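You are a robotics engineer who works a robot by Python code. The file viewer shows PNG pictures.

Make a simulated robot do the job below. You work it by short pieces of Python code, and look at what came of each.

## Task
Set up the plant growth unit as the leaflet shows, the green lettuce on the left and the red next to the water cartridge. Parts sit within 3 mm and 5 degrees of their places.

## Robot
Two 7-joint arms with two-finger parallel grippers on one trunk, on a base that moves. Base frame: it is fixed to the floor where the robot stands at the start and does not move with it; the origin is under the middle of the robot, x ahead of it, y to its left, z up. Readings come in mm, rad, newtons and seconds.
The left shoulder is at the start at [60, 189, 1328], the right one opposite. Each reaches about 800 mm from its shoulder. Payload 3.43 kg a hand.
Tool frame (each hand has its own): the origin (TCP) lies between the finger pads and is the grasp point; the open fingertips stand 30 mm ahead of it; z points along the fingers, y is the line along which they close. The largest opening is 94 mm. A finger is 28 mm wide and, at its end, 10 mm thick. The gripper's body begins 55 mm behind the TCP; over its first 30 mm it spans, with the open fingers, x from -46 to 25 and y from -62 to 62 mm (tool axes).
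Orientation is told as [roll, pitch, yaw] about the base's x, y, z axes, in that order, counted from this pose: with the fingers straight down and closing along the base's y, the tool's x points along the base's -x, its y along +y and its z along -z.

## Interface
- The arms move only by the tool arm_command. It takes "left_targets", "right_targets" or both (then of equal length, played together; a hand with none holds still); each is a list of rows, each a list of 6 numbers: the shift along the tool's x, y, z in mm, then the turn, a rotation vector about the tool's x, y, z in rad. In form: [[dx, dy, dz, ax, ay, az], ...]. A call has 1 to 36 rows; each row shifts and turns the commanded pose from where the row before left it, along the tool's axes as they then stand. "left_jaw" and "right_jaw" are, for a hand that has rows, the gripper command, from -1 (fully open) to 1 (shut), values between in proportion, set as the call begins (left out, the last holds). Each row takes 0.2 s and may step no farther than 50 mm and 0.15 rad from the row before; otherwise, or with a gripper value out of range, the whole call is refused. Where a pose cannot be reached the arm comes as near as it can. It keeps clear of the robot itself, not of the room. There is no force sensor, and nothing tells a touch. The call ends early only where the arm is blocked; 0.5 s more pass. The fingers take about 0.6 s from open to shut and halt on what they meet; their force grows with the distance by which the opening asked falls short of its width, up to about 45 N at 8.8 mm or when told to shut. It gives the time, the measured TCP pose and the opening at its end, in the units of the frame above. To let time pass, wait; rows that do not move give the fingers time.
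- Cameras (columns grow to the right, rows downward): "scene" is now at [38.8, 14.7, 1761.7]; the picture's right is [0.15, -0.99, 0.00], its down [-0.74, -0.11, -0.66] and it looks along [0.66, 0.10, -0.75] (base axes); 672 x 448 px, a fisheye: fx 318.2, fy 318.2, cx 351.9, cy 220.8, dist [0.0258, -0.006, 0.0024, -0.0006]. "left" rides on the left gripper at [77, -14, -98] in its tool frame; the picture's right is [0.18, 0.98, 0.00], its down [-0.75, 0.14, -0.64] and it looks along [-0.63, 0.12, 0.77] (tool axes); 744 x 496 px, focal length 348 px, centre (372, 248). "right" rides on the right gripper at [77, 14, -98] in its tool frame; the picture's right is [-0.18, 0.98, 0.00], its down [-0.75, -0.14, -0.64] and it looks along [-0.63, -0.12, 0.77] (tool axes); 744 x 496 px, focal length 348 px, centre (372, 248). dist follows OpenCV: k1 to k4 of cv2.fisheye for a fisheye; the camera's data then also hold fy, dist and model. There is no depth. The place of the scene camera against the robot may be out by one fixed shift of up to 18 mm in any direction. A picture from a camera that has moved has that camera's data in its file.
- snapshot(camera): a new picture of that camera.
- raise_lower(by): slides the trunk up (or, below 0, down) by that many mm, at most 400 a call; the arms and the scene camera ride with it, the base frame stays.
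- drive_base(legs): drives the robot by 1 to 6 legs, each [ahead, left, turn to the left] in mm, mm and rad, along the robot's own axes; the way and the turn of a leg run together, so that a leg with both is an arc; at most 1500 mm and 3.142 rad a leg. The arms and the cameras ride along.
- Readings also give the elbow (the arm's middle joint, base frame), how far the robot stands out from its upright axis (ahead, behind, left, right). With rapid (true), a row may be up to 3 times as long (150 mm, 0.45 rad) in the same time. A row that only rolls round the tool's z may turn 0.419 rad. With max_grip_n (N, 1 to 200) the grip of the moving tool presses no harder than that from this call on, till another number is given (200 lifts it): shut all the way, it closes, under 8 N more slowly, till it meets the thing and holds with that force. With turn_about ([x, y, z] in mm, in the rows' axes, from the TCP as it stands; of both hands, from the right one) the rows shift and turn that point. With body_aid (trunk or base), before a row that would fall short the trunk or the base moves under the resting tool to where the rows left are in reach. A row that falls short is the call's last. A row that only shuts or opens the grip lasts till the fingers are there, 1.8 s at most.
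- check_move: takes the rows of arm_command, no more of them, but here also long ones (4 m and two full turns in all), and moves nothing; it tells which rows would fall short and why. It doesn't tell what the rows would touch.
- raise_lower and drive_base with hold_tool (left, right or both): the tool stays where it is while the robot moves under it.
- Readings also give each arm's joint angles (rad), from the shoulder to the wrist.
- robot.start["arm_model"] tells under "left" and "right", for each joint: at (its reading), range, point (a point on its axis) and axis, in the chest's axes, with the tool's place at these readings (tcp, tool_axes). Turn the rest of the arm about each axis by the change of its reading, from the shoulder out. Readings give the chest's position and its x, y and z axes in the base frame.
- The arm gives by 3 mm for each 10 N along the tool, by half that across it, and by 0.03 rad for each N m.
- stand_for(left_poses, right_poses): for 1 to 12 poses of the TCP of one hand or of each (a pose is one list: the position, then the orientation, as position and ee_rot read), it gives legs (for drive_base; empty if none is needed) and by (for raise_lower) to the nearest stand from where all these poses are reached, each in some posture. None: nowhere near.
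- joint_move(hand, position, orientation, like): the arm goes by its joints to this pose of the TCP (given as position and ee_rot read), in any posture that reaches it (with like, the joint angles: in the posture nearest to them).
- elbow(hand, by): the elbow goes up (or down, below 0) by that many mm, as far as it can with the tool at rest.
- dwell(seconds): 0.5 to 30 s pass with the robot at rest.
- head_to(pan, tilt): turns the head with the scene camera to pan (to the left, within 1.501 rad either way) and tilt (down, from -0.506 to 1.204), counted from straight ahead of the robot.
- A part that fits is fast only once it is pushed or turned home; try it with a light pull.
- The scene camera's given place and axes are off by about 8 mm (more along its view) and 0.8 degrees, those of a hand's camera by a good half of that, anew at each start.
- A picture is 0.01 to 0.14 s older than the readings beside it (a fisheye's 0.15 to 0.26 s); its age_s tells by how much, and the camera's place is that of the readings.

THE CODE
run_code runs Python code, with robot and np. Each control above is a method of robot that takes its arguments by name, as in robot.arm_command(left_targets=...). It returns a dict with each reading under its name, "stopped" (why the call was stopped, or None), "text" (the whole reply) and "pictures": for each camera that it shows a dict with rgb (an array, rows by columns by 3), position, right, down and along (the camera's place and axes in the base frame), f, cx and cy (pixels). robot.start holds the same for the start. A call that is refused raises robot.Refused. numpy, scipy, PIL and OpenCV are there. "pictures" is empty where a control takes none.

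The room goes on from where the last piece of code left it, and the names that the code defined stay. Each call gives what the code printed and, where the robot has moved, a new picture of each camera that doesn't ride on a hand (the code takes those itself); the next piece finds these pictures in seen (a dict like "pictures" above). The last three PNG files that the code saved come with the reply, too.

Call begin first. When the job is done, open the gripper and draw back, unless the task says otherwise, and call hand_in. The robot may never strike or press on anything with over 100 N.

Request:
begin()

```text
The code runs in /workdir/runs/start0.
t: 0.0
left_position: [376.8, 357.1, 1135.7]
left_ee_rot: [0.0, 0.001, 0.001]
left_gripper_width: 94.1
left_joint angles: [0.492, 0.379, 0.433, 1.834, 0.0, 0.496, -0.492]
left_elbow: [231.3, 279.2, 1561.6]
right_position: [315.3, -267.9, 1093.1]
right_ee_rot: [0.0, 0.002, 0.001]
right_gripper_width: 94.0
right_joint angles: [0.302, 0.332, 0.515, 2.155, 0.0, 0.14, -0.302]
right_elbow: [243.2, -245.8, 1557.4]
trunk travel left (down, up): [-900.0, 90.0]
robot x, y, heading: [-2.6, -0.1, -0.004]
stands out: [430.0, 230.0, 420.0, 330.0]
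chest position: [1.3, 0.8, 1331.2]
chest axes: [[1.0, 0.0, -0.0013], [0.0, 1.0, -0.0002], [0.0013, 0.0002, 1.0]]
head pan, tilt: [0.147, 0.841]
at 0 s; pictures: scene
```

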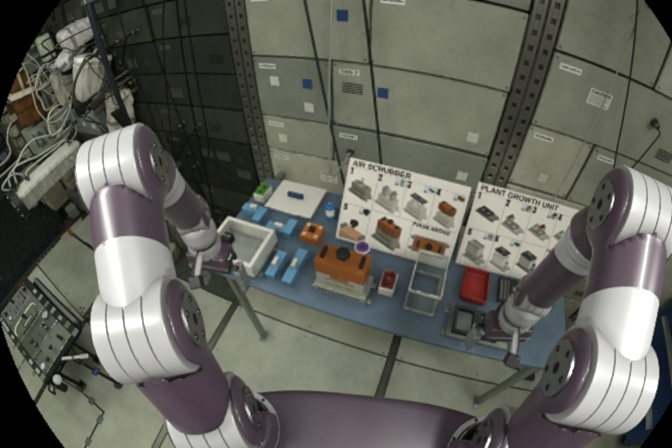

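```python
from PIL import Image
import cv2, os
print(robot.start.keys())
print(robot.start['arm_model'])
def save(img,name,s=1,crop=None):
    im=Image.fromarray(img)
    if crop: im=im.crop(crop)
    if s!=1: im=im.resize((int(im.width*s),int(im.height*s)),Image.LANCZOS)
    im.save(name)
sc=robot.start['pictures']['scene']
print({k:v for k,v in sc.items() if k!='rgb'})
save(sc['rgb'],'sc.png',3.5,(200,140,600,390))
for c in ['left','right']:
    r=robot.snapshot(camera=c)
    p=r['pictures'][c]
    print({k:v for k,v in p.items() if k!='rgb'})
    save(p['rgb'],c+'.png',1.5)
```

```text
dict_keys(['stopped', 'text', 't', 'left_position', 'left_ee_rot', 'left_gripper_width', 'left_joint angles', 'left_elbow', 'right_position', 'right_ee_rot', 'right_gripper_width', 'right_joint angles', 'right_elbow', 'trunk travel left (down, up)', 'robot x, y, heading', 'stands out', 'chest position', 'chest axes', 'head pan, tilt', 'pictures', 'arm_model'])
{'left': {'at': [0.49166, 0.37909, 0.43284, 1.83417, 0.00017, 0.49532, -0.49183], 'range': [[-2.25147, 2.25147], [-0.31416, 2.70526], [-0.45379, 1.65806], [0.03491, 2.56563], [-2.86234, 2.86234], [-2.00713, 0.95993], [-3.00197, 3.00197]], 'point': [[58.4, 188.5, -103.5], [58.2, 188.5, -3.5], [109.8, 216.2, 144.1], [232.3, 281.8, 228.4], [295.6, 315.7, 168.8], [372.9, 357.0, 7.1], [373.0, 357.0, -62.9]], 'axis': [[-0.0013, -0.0002, 1.0], [-0.472, 0.8816, -0.0004], [-0.472, 0.8816, -0.0004], [-0.472, 0.8816, -0.0004], [-0.4203, -0.2247, 0.8791], [-0.4722, 0.8815, -0.0005], [-0.0016, -0.0003, 1.0]], 'slides': [False, False, False, False, False, False, False], 'tcp': [373.2, 357.0, -197.9], 'tool_axes': [[-1.0, 0.0, -0.0016], [0.0, 1.0, 0.0003], [0.0016, 0.0003, -1.0]]}, 'right': {'at': [0.30212, 0.33179, 0.51505, 2.15566, 0.00017, 0.13875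, -0.30247], 'range': [[-2.25147, 2.25147], [-0.31416, 2.70526], [-0.45379, 1.65806], [0.03491, 2.56563], [-2.86234, 2.86234], [-2.00713, 0.95993], [-3.00197, 3.00197]], 'point': [[58.4, -189.1, -103.6], [58.2, -189.2, -3.6], [107.4, -204.6, 146.6], [242.8, -246.8, 225.9], [287.1, -260.6, 145.1], [311.7, -268.2, -37.0], [311.8, -268.1, -107.0]], 'axis': [[0.0013, 0.0002, -1.0], [0.2976, 0.9547, 0.0006], [0.2976, 0.9547, 0.0006], [0.2976, 0.9547, 0.0006], [0.1336, -0.041, -0.9902], [0.2978, 0.9546, 0.0007], [0.0016, 0.0002, -1.0]], 'slides': [False, False, False, False, False, False, False], 'tcp': [312.0, -268.1, -242.0], 'tool_axes': [[-1.0, -0.0001, -0.0016], [-0.0001, 1.0, 0.0002], [0.0016, 0.0002, -1.0]]}}
{'position': array([  38.8,   14.7, 1761.7]), 'right': array([ 0.1465, -0.9892,  0.    ]), 'down': array([-0.7389, -0.1095, -0.6649]), 'along': array([ 0.6577,  0.0974, -0.7469]), 'f': 318.2, 'cx': 351.9, 'cy': 220.8, 'fy': 318.2, 'dist': array([ 0.0258, -0.006 ,  0.0024, -0.0006]), 'model': 'fisheye', 'age_s': 0.22}
{'position': array([ 301. ,  343.1, 1235.8]), 'right': array([-1.863e-01,  9.825e-01, -5.000e-04]), 'down': array([0.754 , 0.1433, 0.6411]), 'along': array([ 0.6299,  0.119 , -0.7675]), 'f': 347.6, 'cx': 372.0, 'cy': 248.0, 'age_s': 0.122}
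{'position': array([ 238.1, -253.5, 1190.3]), 'right': array([1.840e-01, 9.829e-01, 1.000e-04]), 'down': array([ 0.7536, -0.1412,  0.6419]), 'along': array([ 0.631 , -0.118 , -0.7667]), 'f': 347.6, 'cx': 372.0, 'cy': 248.0, 'age_s': 0.121}
at 0 s; pictures: sc.png, left.png, right.png
```

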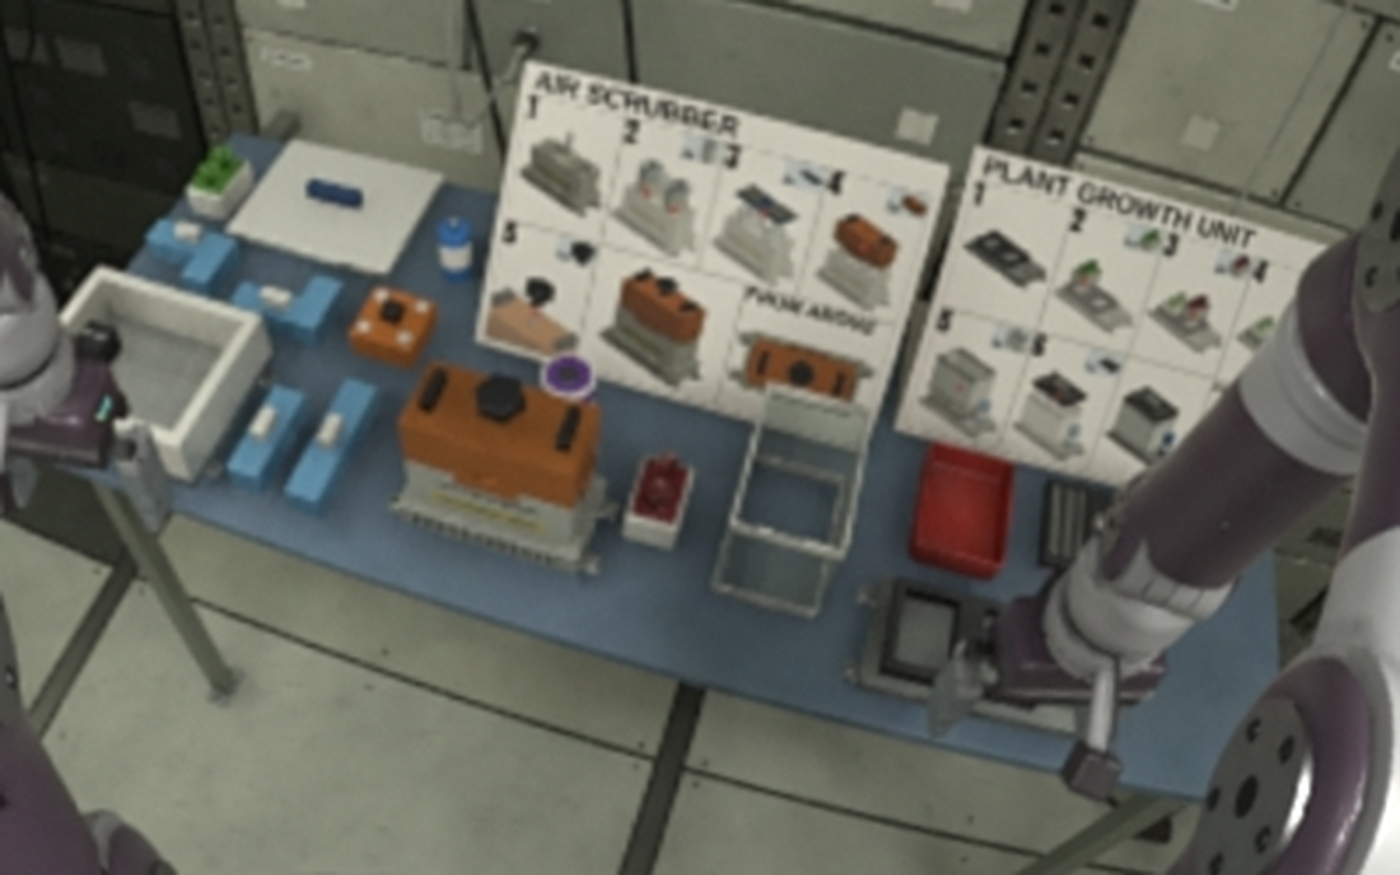

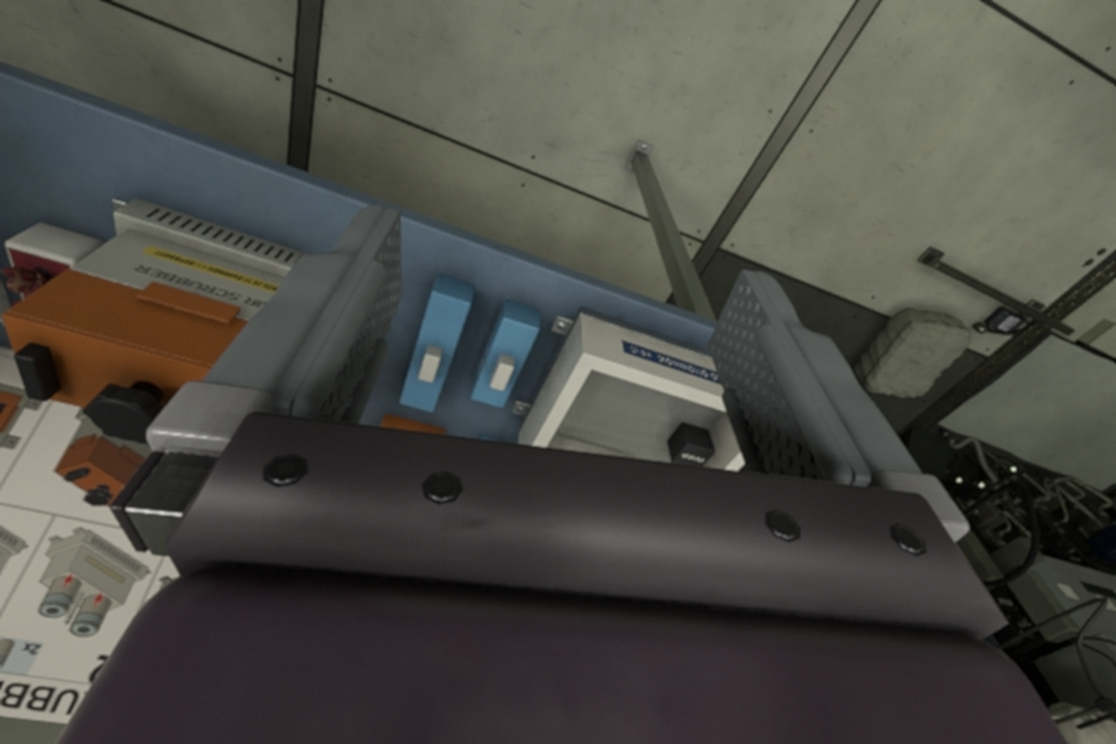

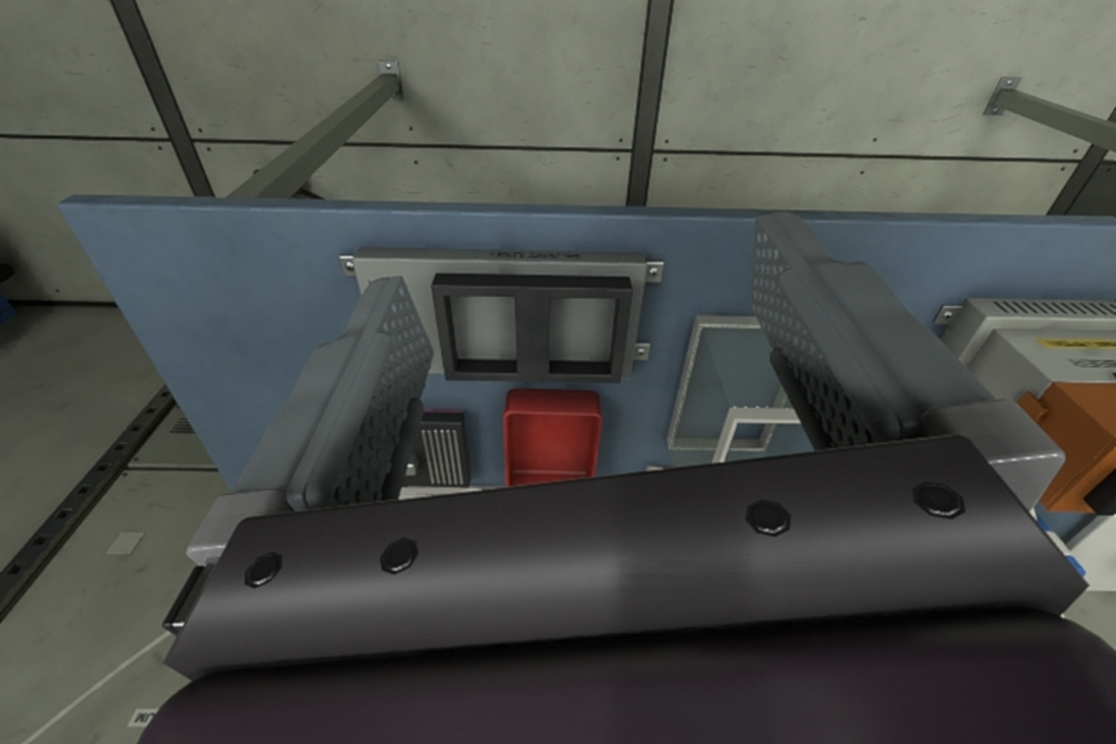

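```python
from scipy.spatial.transform import Rotation as Rot
np.set_printoptions(precision=3,suppress=True,linewidth=150)
R0=np.diag([-1.,1.,-1.])
def Rof(rpy): return Rot.from_euler('xyz',rpy).as_matrix()@R0
def rpyof(R): return Rot.from_matrix(R@R0.T).as_euler('xyz')
def ray(p,u,v):
    if p.get('model')=='fisheye':
        K=np.array([[p['f'],0,p['cx']],[0,p['fy'],p['cy']],[0,0,1.]])
        xy=cv2.fisheye.undistortPoints(np.array([[[u,v]]],float),K,np.array(p['dist'],float))[0,0]
    else: xy=((u-p['cx'])/p['f'],(v-p['cy'])/p['f'])
    d=xy[0]*np.array(p['right'])+xy[1]*np.array(p['down'])+np.array(p['along'])
    return np.array(p['position'],float),d/np.linalg.norm(d)
def onz(p,u,v,z):
    o,d=ray(p,u,v); return o+d*(z-o[2])/d[2]
def tri(obs):
    A=np.zeros((3,3));b=np.zeros(3);rs=[]
    for p,u,v in obs:
        o,d=ray(p,u,v);M=np.eye(3)-np.outer(d,d);A+=M;b+=M@o;rs.append((o,M))
    x=np.linalg.solve(A,b)
    return x,np.array([np.linalg.norm(M@(x-o)) for o,M in rs])
def proj(p,X):
    X=np.atleast_2d(X)-p['position']
    c=np.stack([X@p['right'],X@p['down'],X@p['along']],1)
    if p.get('model')=='fisheye':
        K=np.array([[p['f'],0,p['cx']],[0,p['fy'],p['cy']],[0,0,1.]])
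        return cv2.fisheye.projectPoints(c[None].astype(float),np.zeros(3),np.zeros(3),K,np.array(p['dist'],float))[0][0]
    return np.stack([p['cx']+p['f']*c[:,0]/c[:,2],p['cy']+p['f']*c[:,1]/c[:,2]],1)
def snap(c):
    r=robot.snapshot(camera=c); p=r['pictures'][c]; p['read']={k:v for k,v in r.items() if k not in('pictures','text')}; return p
L0=snap('left');Rr0=snap('right')
print(L0['read'])
print(tri([(sc,200+855/3.5,140+677/3.5),(Rr0,655/1.5,271/1.5)]))
print(tri([(sc,200+590/3.5,140+567/3.5),(Rr0,945/1.5,315/1.5),(L0,118/1.5,204/1.5)]))
for n,(u,v) in dict(green=(215,200),cart=(455,275),red=(650,535),leafBL=(895,430),leaf2BL=(475,340),hood=(770,600),tray=(960,540),lamp=(1070,540),tabFR=(1280,810),tabBL=(235,135)).items():
    print(n,onz(sc,200+u/3.5,140+v/3.5,760))
```

```text
{'stopped': None, 'taken': ''}
(array([ 429.776, -216.797,  851.78 ]), array([5.203, 5.203]))
(array([530.583,  24.9  , 822.654]), array([10.18 ,  8.454,  2.211]))
green [1004.865  582.725  760.   ]
cart [919.779 239.201 760.   ]
red [598.315 -24.321 760.   ]
leafBL [ 762.737 -287.951  760.   ]
leaf2BL [823.926 197.015 760.   ]
hood [ 538.849 -150.242  760.   ]
tray [ 628.065 -354.328  760.   ]
lamp [ 638.311 -483.984  760.   ]
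tabFR [ 332.208 -698.488  760.   ]
tabBL [1135.493  599.763  760.   ]
at 0 s; pictures: none, as the robot has not moved
```

```python
S=dict(robot.start)
def upd(r):
    global S
    for k,v in r.items():
        if k not in('pictures',): S[k]=v
    if r.get('stopped'): print('STOPPED:',r['stopped'])
    return r
def pose(h): return np.array(S[h+'_position'],float),Rof(S[h+'_ee_rot'])
def rows_to(p0,R0_,p1,R1,step=40,astep=0.12,nmin=1):
    rv=Rot.from_matrix(R0_.T@R1).as_rotvec()
    n=max(nmin,int(np.ceil(np.linalg.norm(p1-p0)/step)),int(np.ceil(np.linalg.norm(rv)/astep)))
    rows=[];R=R0_.copy();dR=Rot.from_rotvec(rv/n).as_matrix()
    for i in range(n):
        rows.append([float(x) for x in list(R.T@((p1-p0)/n))+list(rv/n)]);R=R@dR
    return rows
def show(h):
    print(h,np.array(S[h+'_position']),np.array(S[h+'_ee_rot']),'w',S[h+'_gripper_width'],'t',S['t'])
def move(h,p=None,rpy=None,R=None,step=40,astep=0.12,jaw=None,check=True,quiet=False,**kw):
    p0,Ra=pose(h)
    p1=p0 if p is None else np.array(p,float)
    R1=R if R is not None else (Ra if rpy is None else Rof(rpy))
    rows=rows_to(p0,Ra,p1,R1,step,astep)
    for i in range(0,len(rows),36):
        a={h+'_targets':rows[i:i+36]}
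        if jaw is not None: a[h+'_jaw']=jaw
        r=upd(robot.arm_command(**a,**kw))
        if r.get('stopped'): print(r['text']);break
    if not quiet: show(h)
    return r
def chk(h,poses):
    p0,Ra=pose(h);rows=[]
    for p,rpy in poses:
        R1=Rof(rpy) if np.array(rpy).ndim==1 else rpy
        p=np.array(p,float)
        rows.append([float(x) for x in list(Ra.T@(p-p0))+list(Rot.from_matrix(Ra.T@R1).as_rotvec())]);p0,Ra=p,R1
    r=robot.check_move(**{h+'_targets':rows}); print(r['text']); return r
for n,(u,v) in dict(green=(215,200),cart=(455,275),red=(650,535),leafBL=(895,430),leaf2BL=(475,340),hood=(770,600),tray=(960,540),lamp=(1070,540),tabFR=(1280,810),tabBL=(235,135)).items():
    print(n,onz(sc,200+u/3.5,140+v/3.5,830))
print(onz(Rr0,60/1.5,204/1.5,830),onz(Rr0,1100/1.5,225/1.5,830))
r=chk('right',[([480,-360,1130],[0,-0.7,-0.18])])
print(Rof([0,-0.7,-0.18]))
```

```text
green [937.355 543.031 830.   ]
cart [858.215 223.512 830.   ]
red [559.215 -21.594 830.   ]
leafBL [ 712.147 -266.802  830.   ]
leaf2BL [769.061 184.274 830.   ]
hood [ 503.905 -138.716  830.   ]
tray [ 586.887 -328.54   830.   ]
lamp [ 596.416 -449.135  830.   ]
tabFR [ 311.704 -648.65   830.   ]
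tabBL [1058.855  558.878  830.   ]
[ 316.716 -627.74   830.   ] [469.97  105.269 830.   ]
every row is in reach
[[-0.752  0.179  0.634]
 [ 0.137  0.984 -0.115]
 [-0.644  0.    -0.765]]
at 0 s; pictures: scene
```

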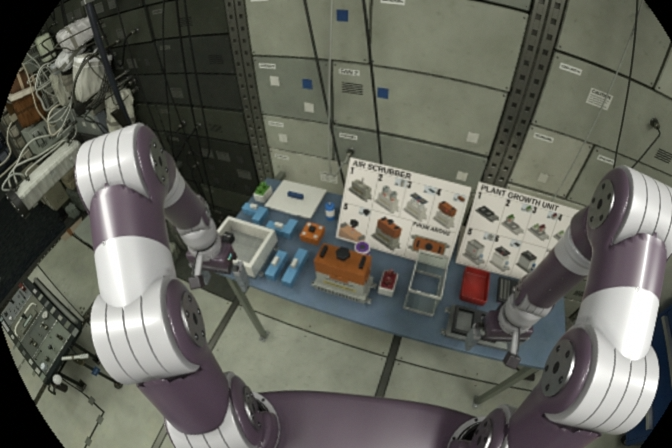

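```python
move('right',[490,-420,1100],[0,-0.9,-0.2])
p=snap('right');save(np.ascontiguousarray(p['rgb'][::-1,::-1]),'r.png',2)
```

```text
right [ 491.2 -419.4 1100.6] [ 0.003 -0.9   -0.203] w 94.0 t 2.7
at 3 s; pictures: scene, r.png
```

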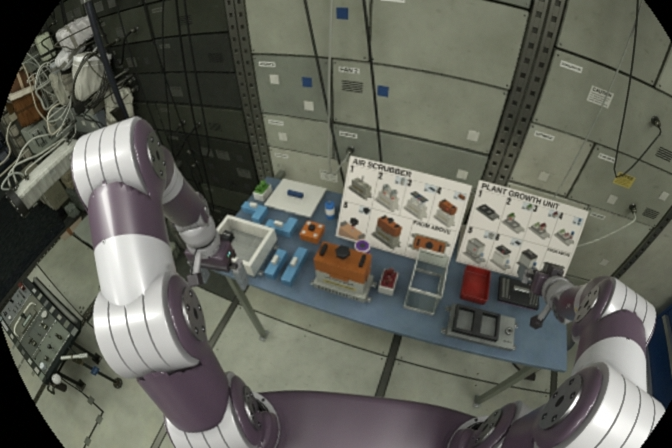

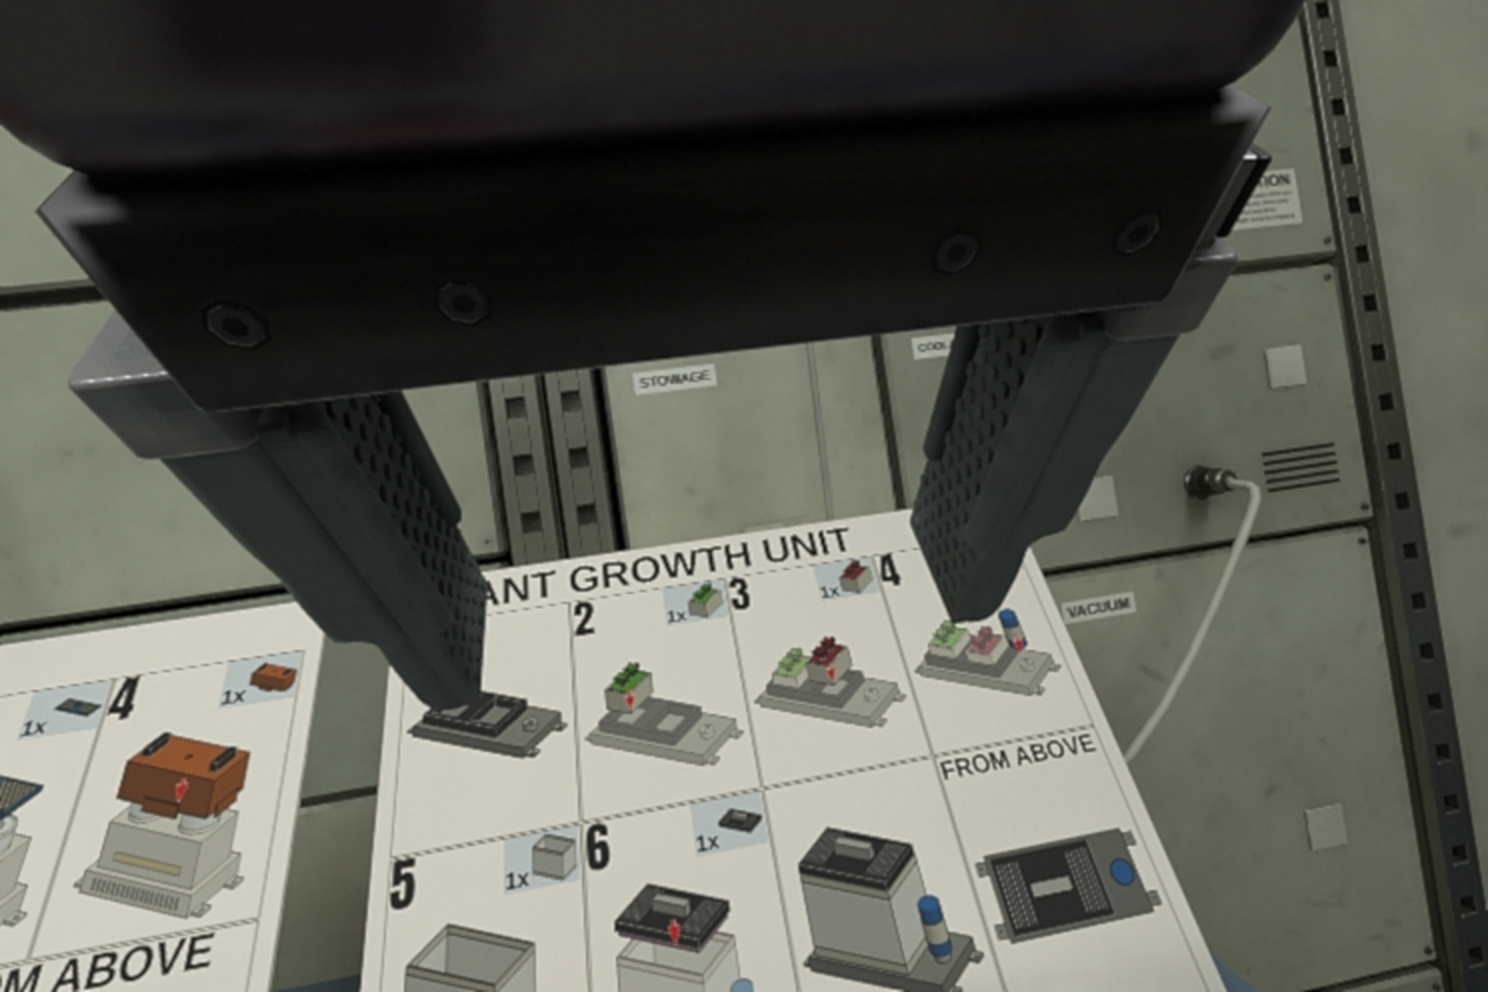

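```python
P1=p;sc1=seen['scene']
print(tri([(P1,743-1010/2,495-498/2),(sc1,590,211)]))
print(tri([(P1,743-322/2,495-597/2),(sc1,470,188)]))
move('right',[510,-440,1040],[0,-0.65,-0.2])
p=snap('right');P2=p;save(np.ascontiguousarray(p['rgb'][::-1,::-1]),'r.png',2)
```

```text
(array([ 805.231, -733.77 , 1078.371]), array([0.49, 0.49]))
(array([ 834.179, -265.099, 1081.811]), array([4.804, 4.804]))
right [ 508.7 -440.  1039.1] [-0.001 -0.654 -0.201] w 94.0 t 3.9
at 4 s; pictures: scene, r.png
```

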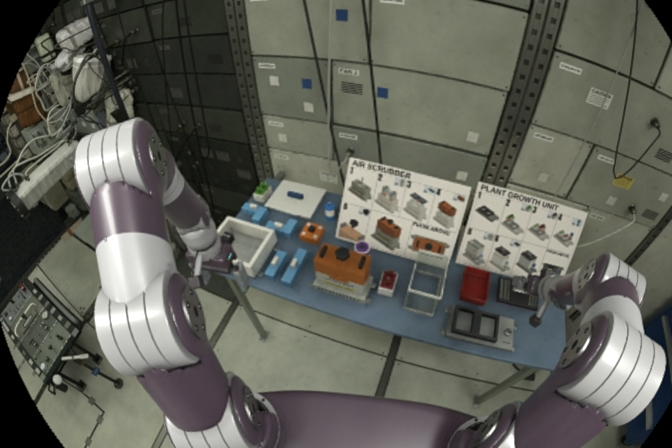

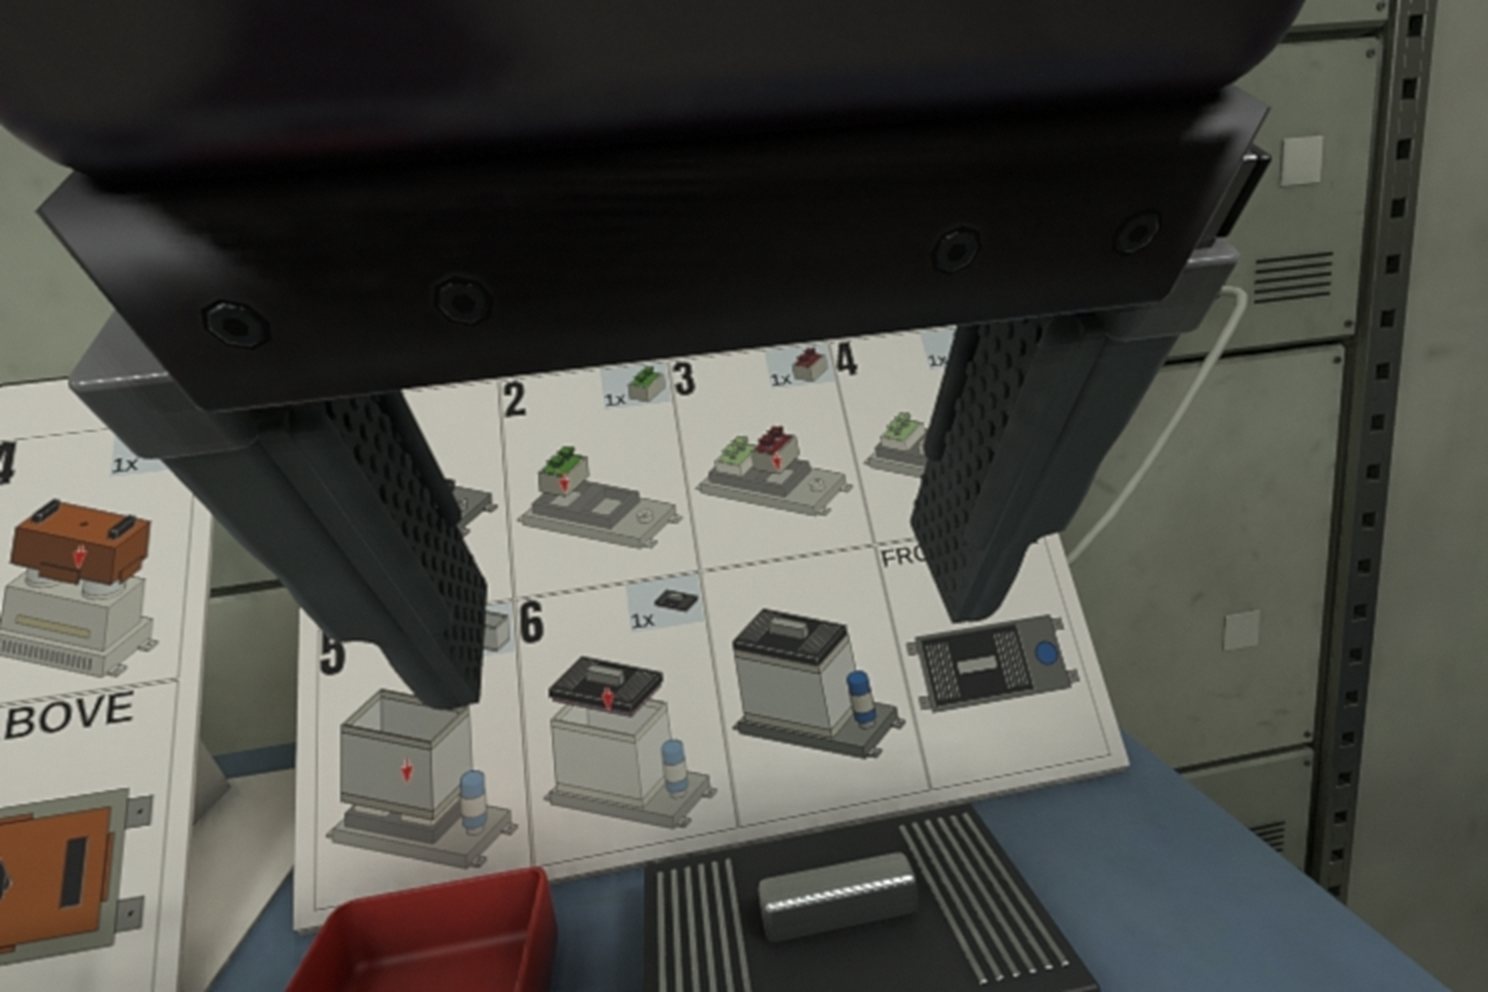

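```python
def flip(p): return np.ascontiguousarray(p['rgb'][::-1,::-1])
save(flip(P1),'a.png',4,(190,260,590,496))
save(flip(P2),'b.png',3.5,(140,270,580,470))
save(seen['scene']['rgb'],'sc.png',6,(360,220,600,380))
```

```text
at 4 s; pictures: a.png, b.png, sc.png
```

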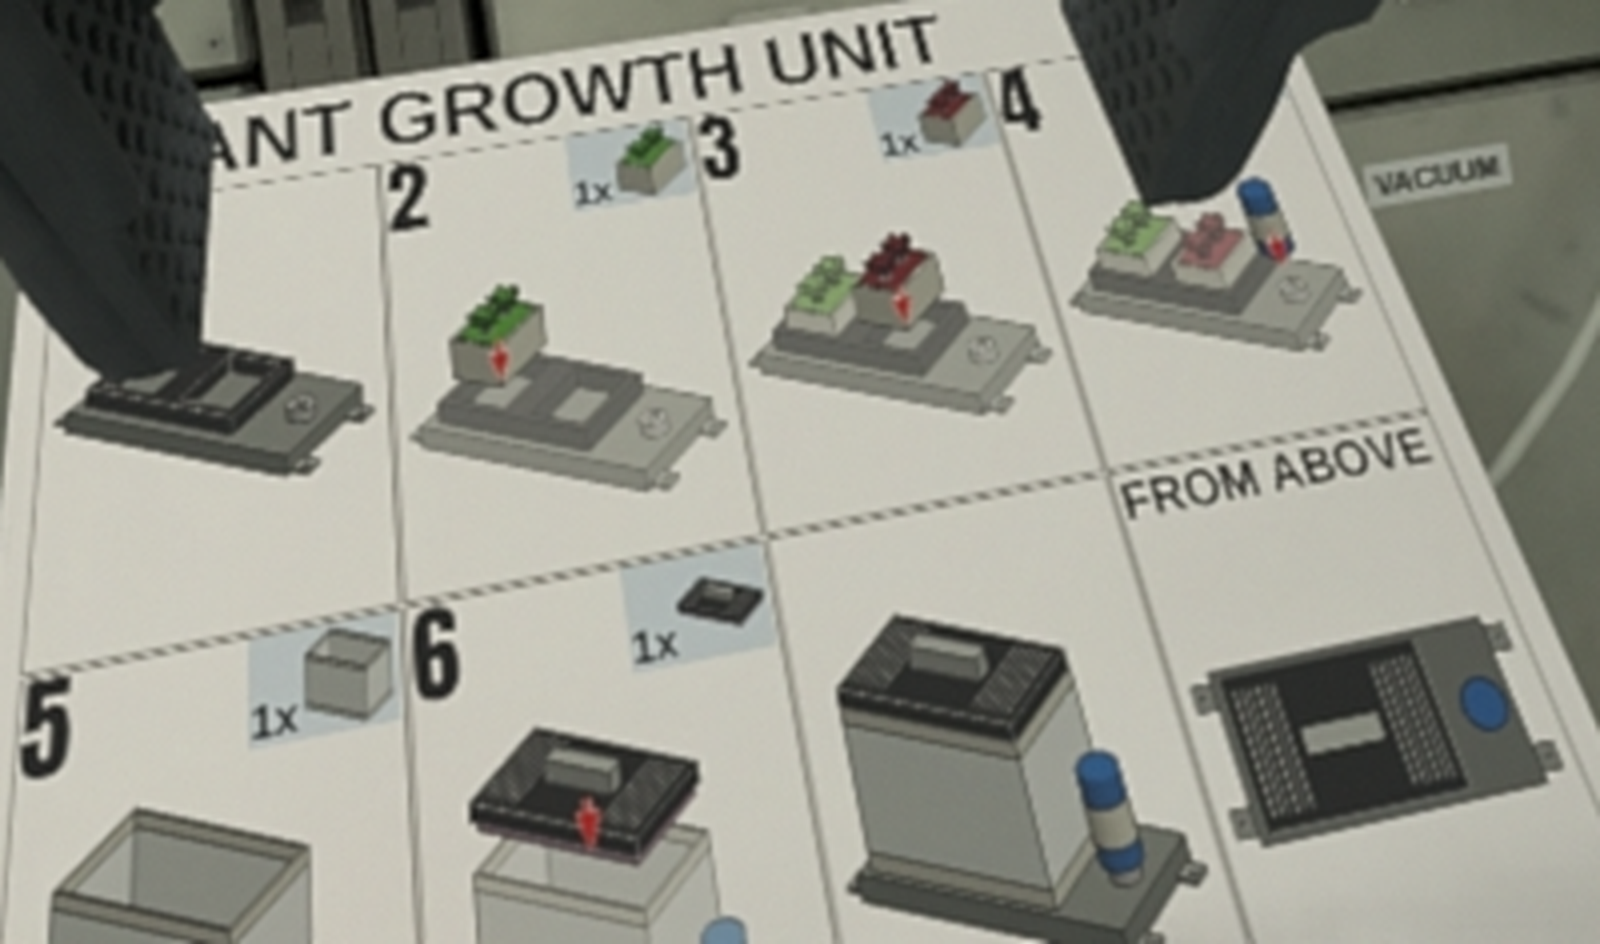

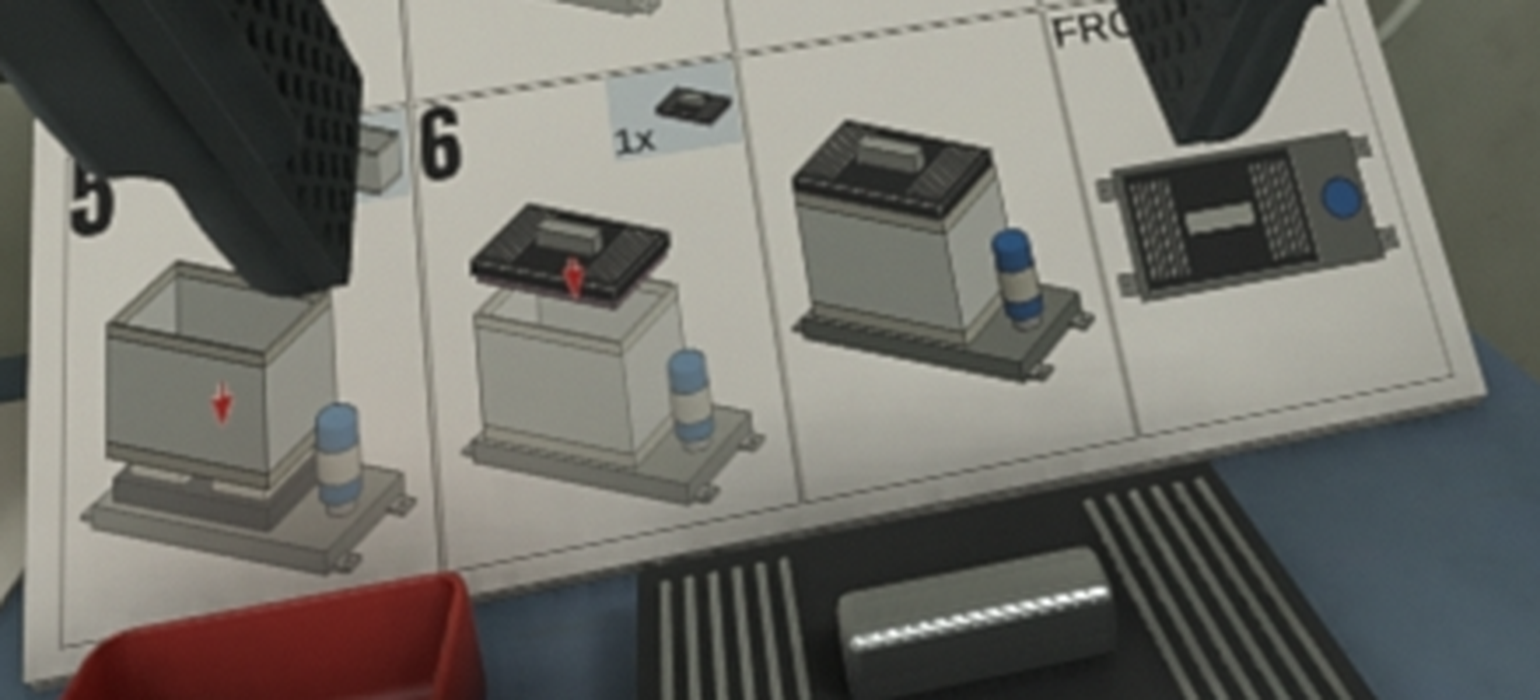

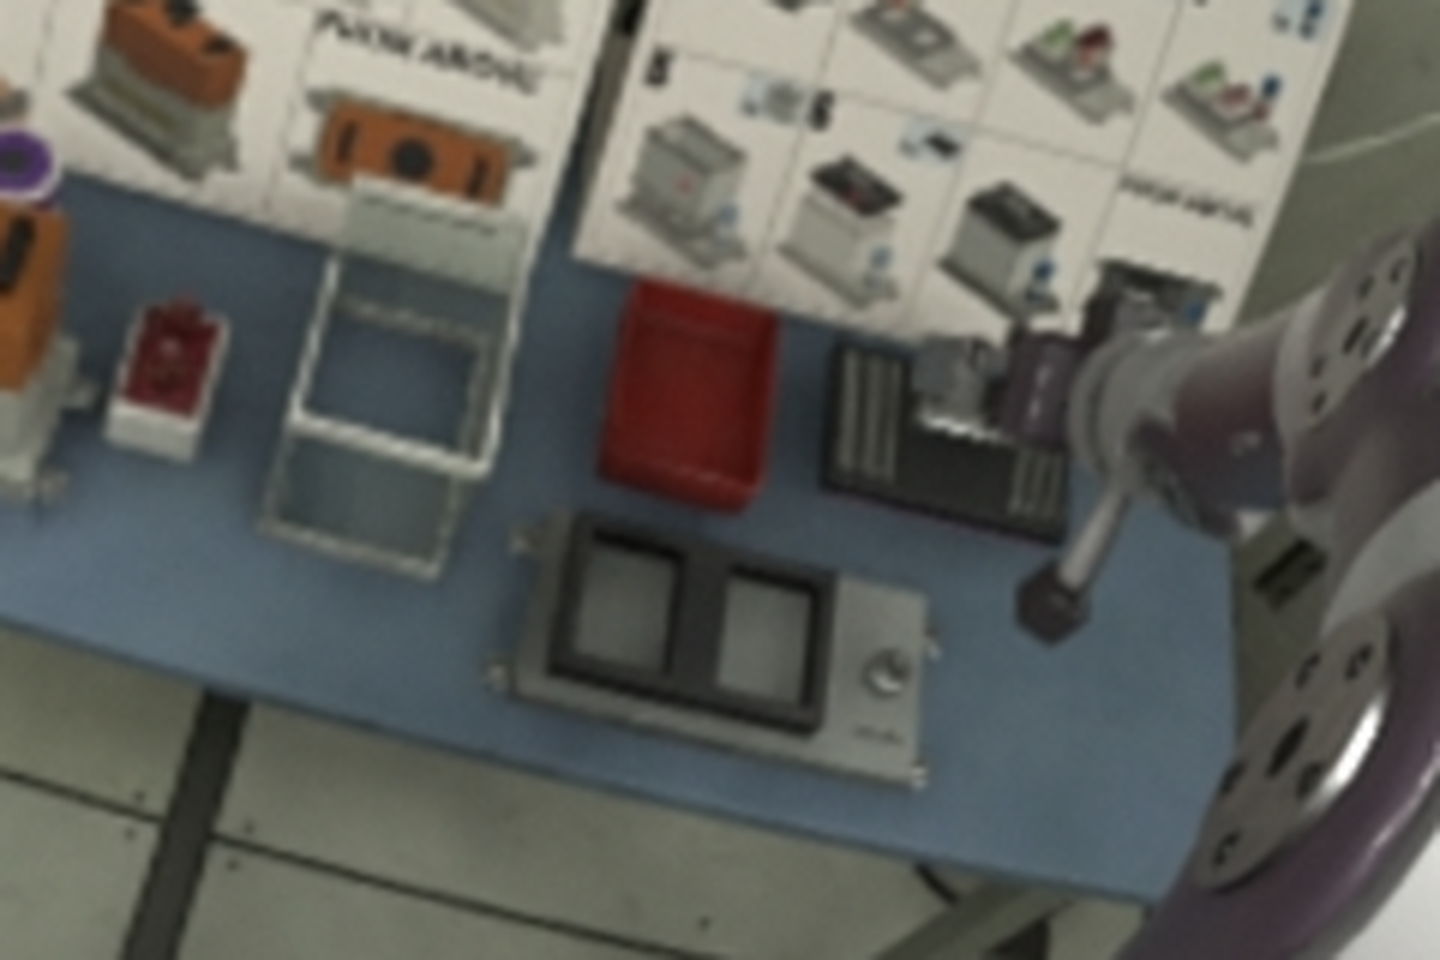

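```python
def cap(h):
    p=snap(h);p['tcp'],p['R']=pose(h);p['hand']=h;return p
RV=[]
move('right',[450,-350,1030],[0,0,-0.2]);RV.append(cap('right'))
move('right',[460,-370,950],[0,0,-0.2]);RV.append(cap('right'))
save(flip(RV[0]),'a.png',2);save(flip(RV[1]),'b.png',2)
```

```text
right [ 450.3 -349.4 1029. ] [-0.002  0.003 -0.201] w 94.0 t 6.4
right [ 458.1 -369.4  948.6] [ 0.     0.005 -0.201] w 94.0 t 7.5
at 7 s; pictures: scene, a.png, b.png
```

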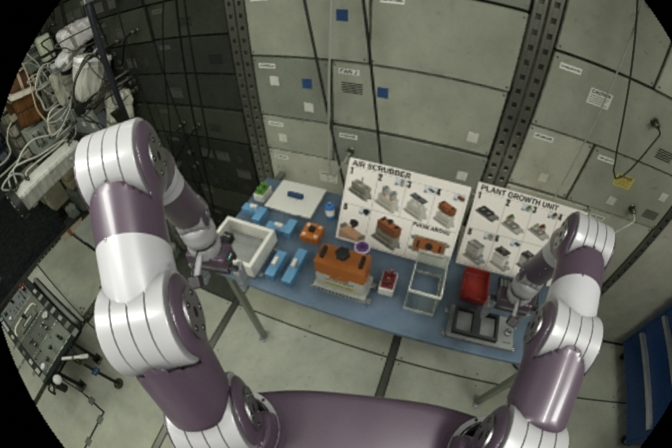

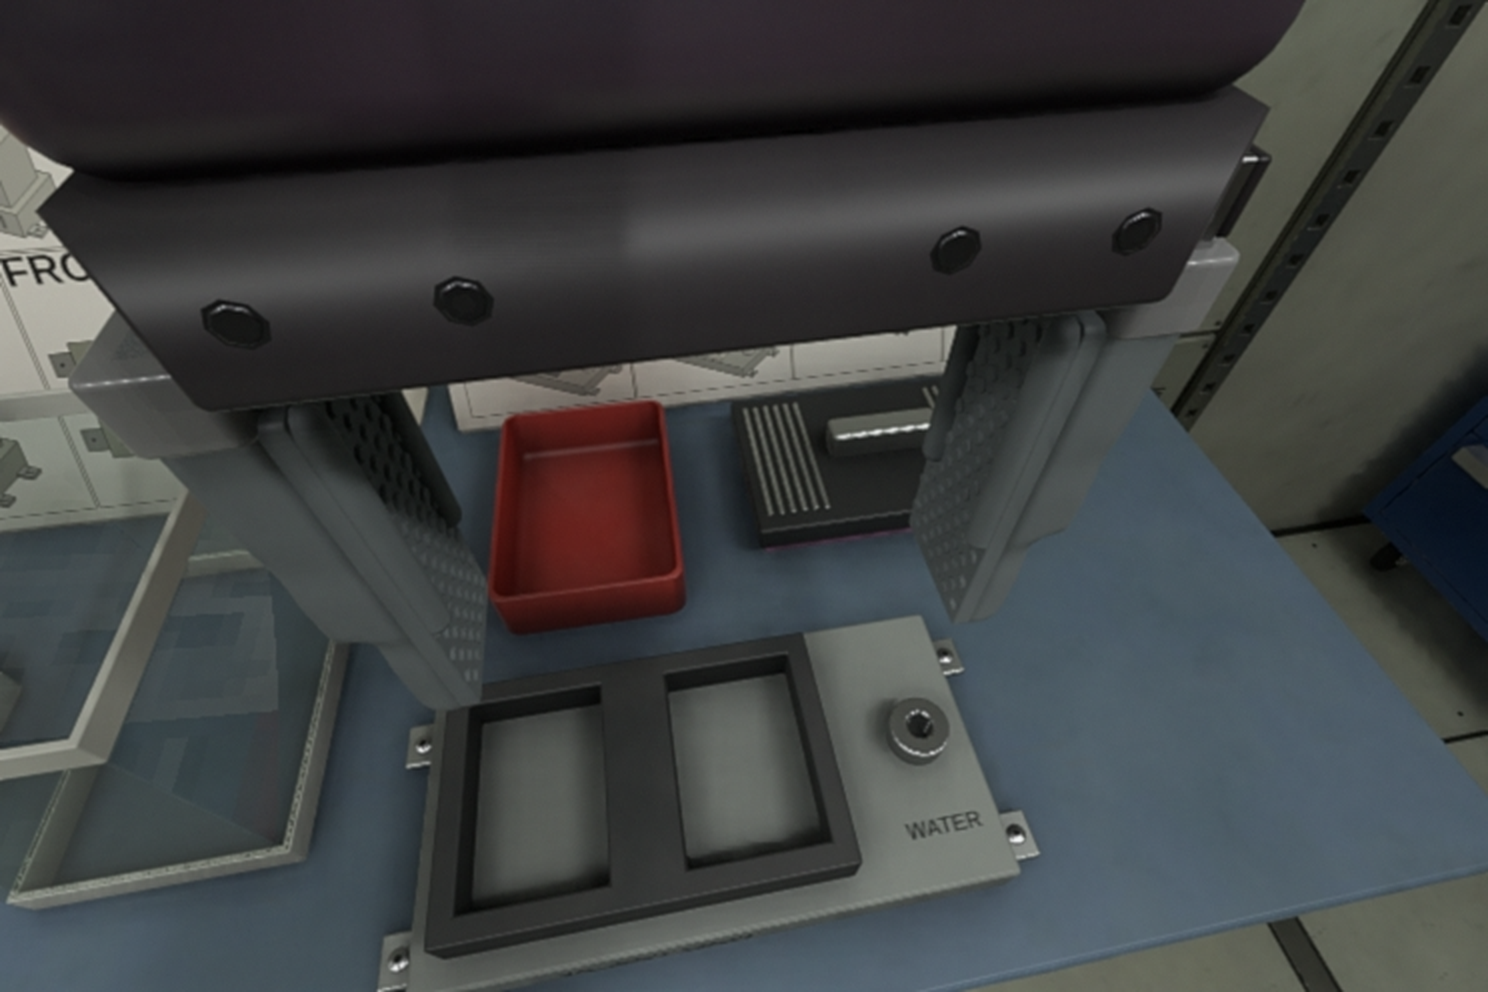

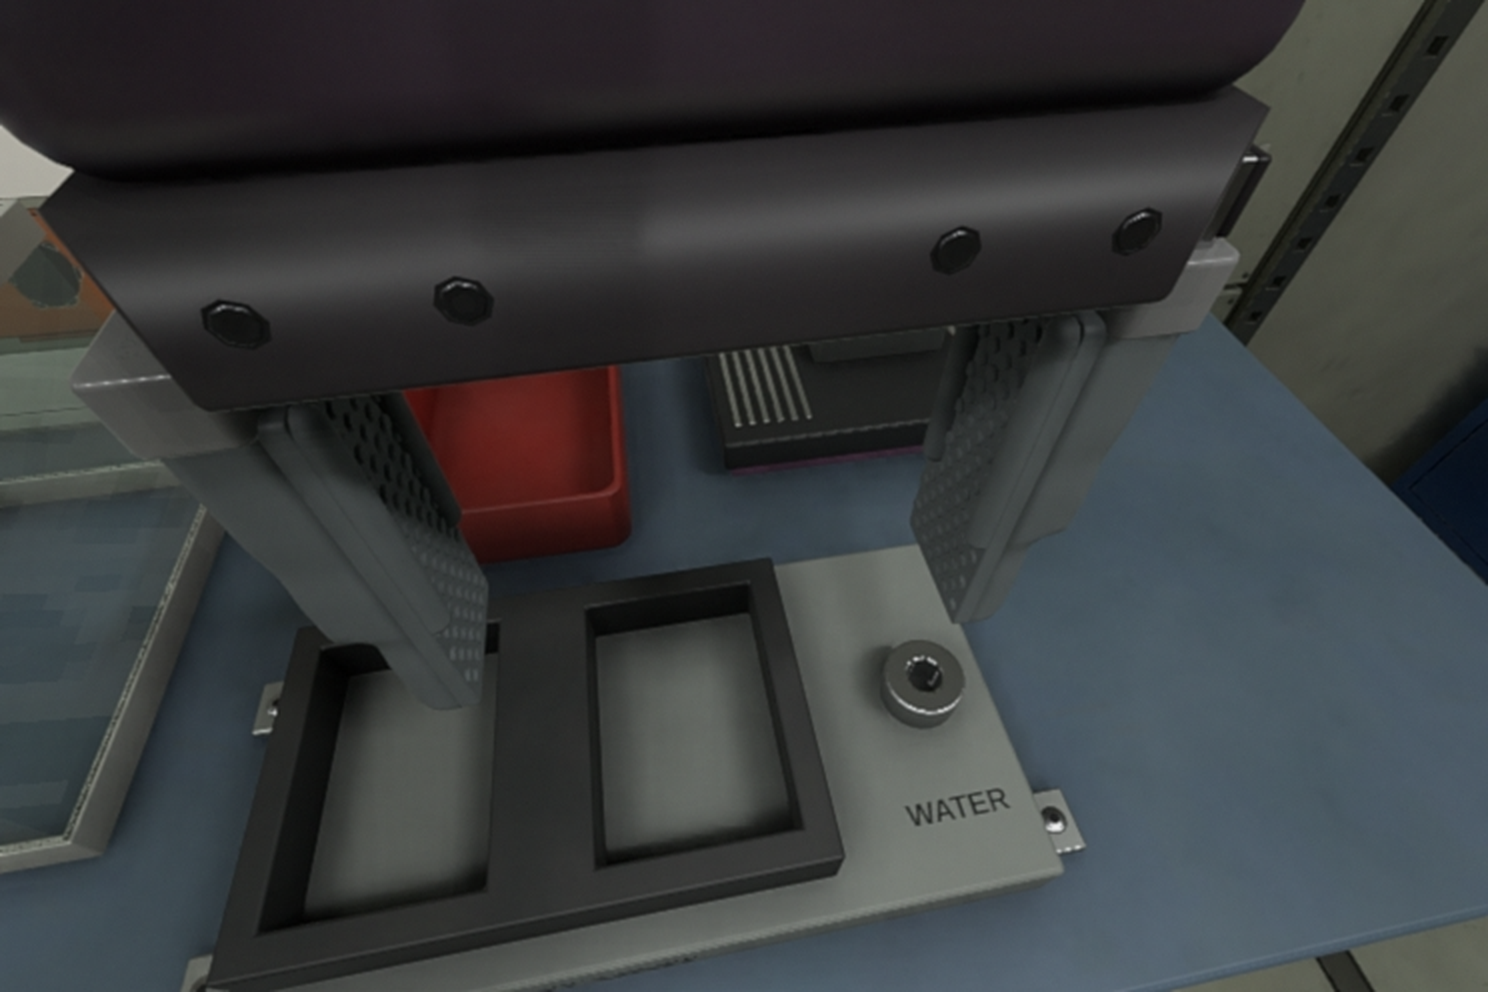

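```python
poses=[([450,-380,1000],[0,0,0.7]),([470,-330,1020],[0,0.0,1.3]),([440,-380,1000],[0,0,-1.0]),([430,-400,1020],[0,0,-1.6]),([470,-380,1000],[0,0.35,-0.2]),([400,-370,1000],[0,-0.25,-0.2]),([450,-420,1000],[0.35,0,-0.2])]
r=chk('right',poses)
```

```text
right hand would fall short: row 5 (row 5: joint 6 at its end (1 is at the shoulder); short by 8.0 mm and 0.175 rad; another posture of the arm reaches the last pose; with body_aid the robot looks for a place from which the rows are in reach)
at 7 s; pictures: scene
```

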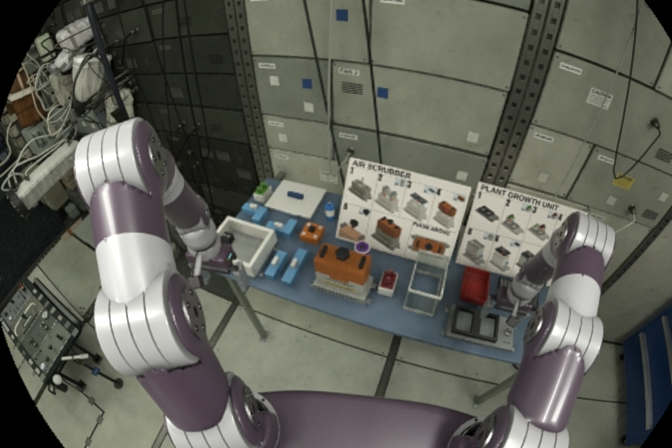

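```python
poses=[([450,-380,1000],[0,0,0.7]),([470,-330,1020],[0,0.0,1.3]),([440,-380,1000],[0,0,-1.0]),([430,-400,1020],[0,0,-1.6]),([400,-370,1000],[0,-0.35,-0.2]),([450,-400,1000],[0.3,0,-0.2]),([450,-370,1000],[-0.25,0,-0.2])]
move('right',[450,-380,1000])
for p_,r_ in poses:
    move('right',p_,r_);upd(robot.dwell(seconds=0.5));RV.append(cap('right'))
def sheet(ps,name,cols=2,s=1,fl=True):
    ims=[flip(p) if fl else p['rgb'] for p in ps]
    while len(ims)%cols: ims.append(np.zeros_like(ims[0]))
    save(np.vstack([np.hstack(ims[i:i+cols]) for i in range(0,len(ims),cols)]),name,s)
sheet(RV[2:6],'a.png');sheet(RV[6:],'b.png')
```

```text
right [ 447.9 -380.6 1000.8] [ 0.     0.002 -0.201] w 94.0 t 8.3
right [ 452.2 -381.4 1001.3] [-0.005 -0.003  0.707] w 94.0 t 10.2
right [ 472.4 -328.3 1020.9] [0.008 0.002 1.301] w 94.0 t 12.3
right [ 438.9 -381.7  999.8] [ 0.001  0.    -1.003] w 94.0 t 17.1
right [ 428.9 -400.5 1020.4] [ 0.     0.    -1.601] w 94.0 t 18.9
right [ 399.5 -370.4  998.9] [ 0.    -0.35  -0.199] w 94.0 t 22.1
right [ 450.5 -400.3 1000.3] [ 0.294  0.002 -0.199] w 94.0 t 24.0
right [ 448.3 -391.1 1000. ] [ 0.137  0.    -0.197] w 94.0 t 25.4
at 26 s; pictures: scene, a.png, b.png
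```

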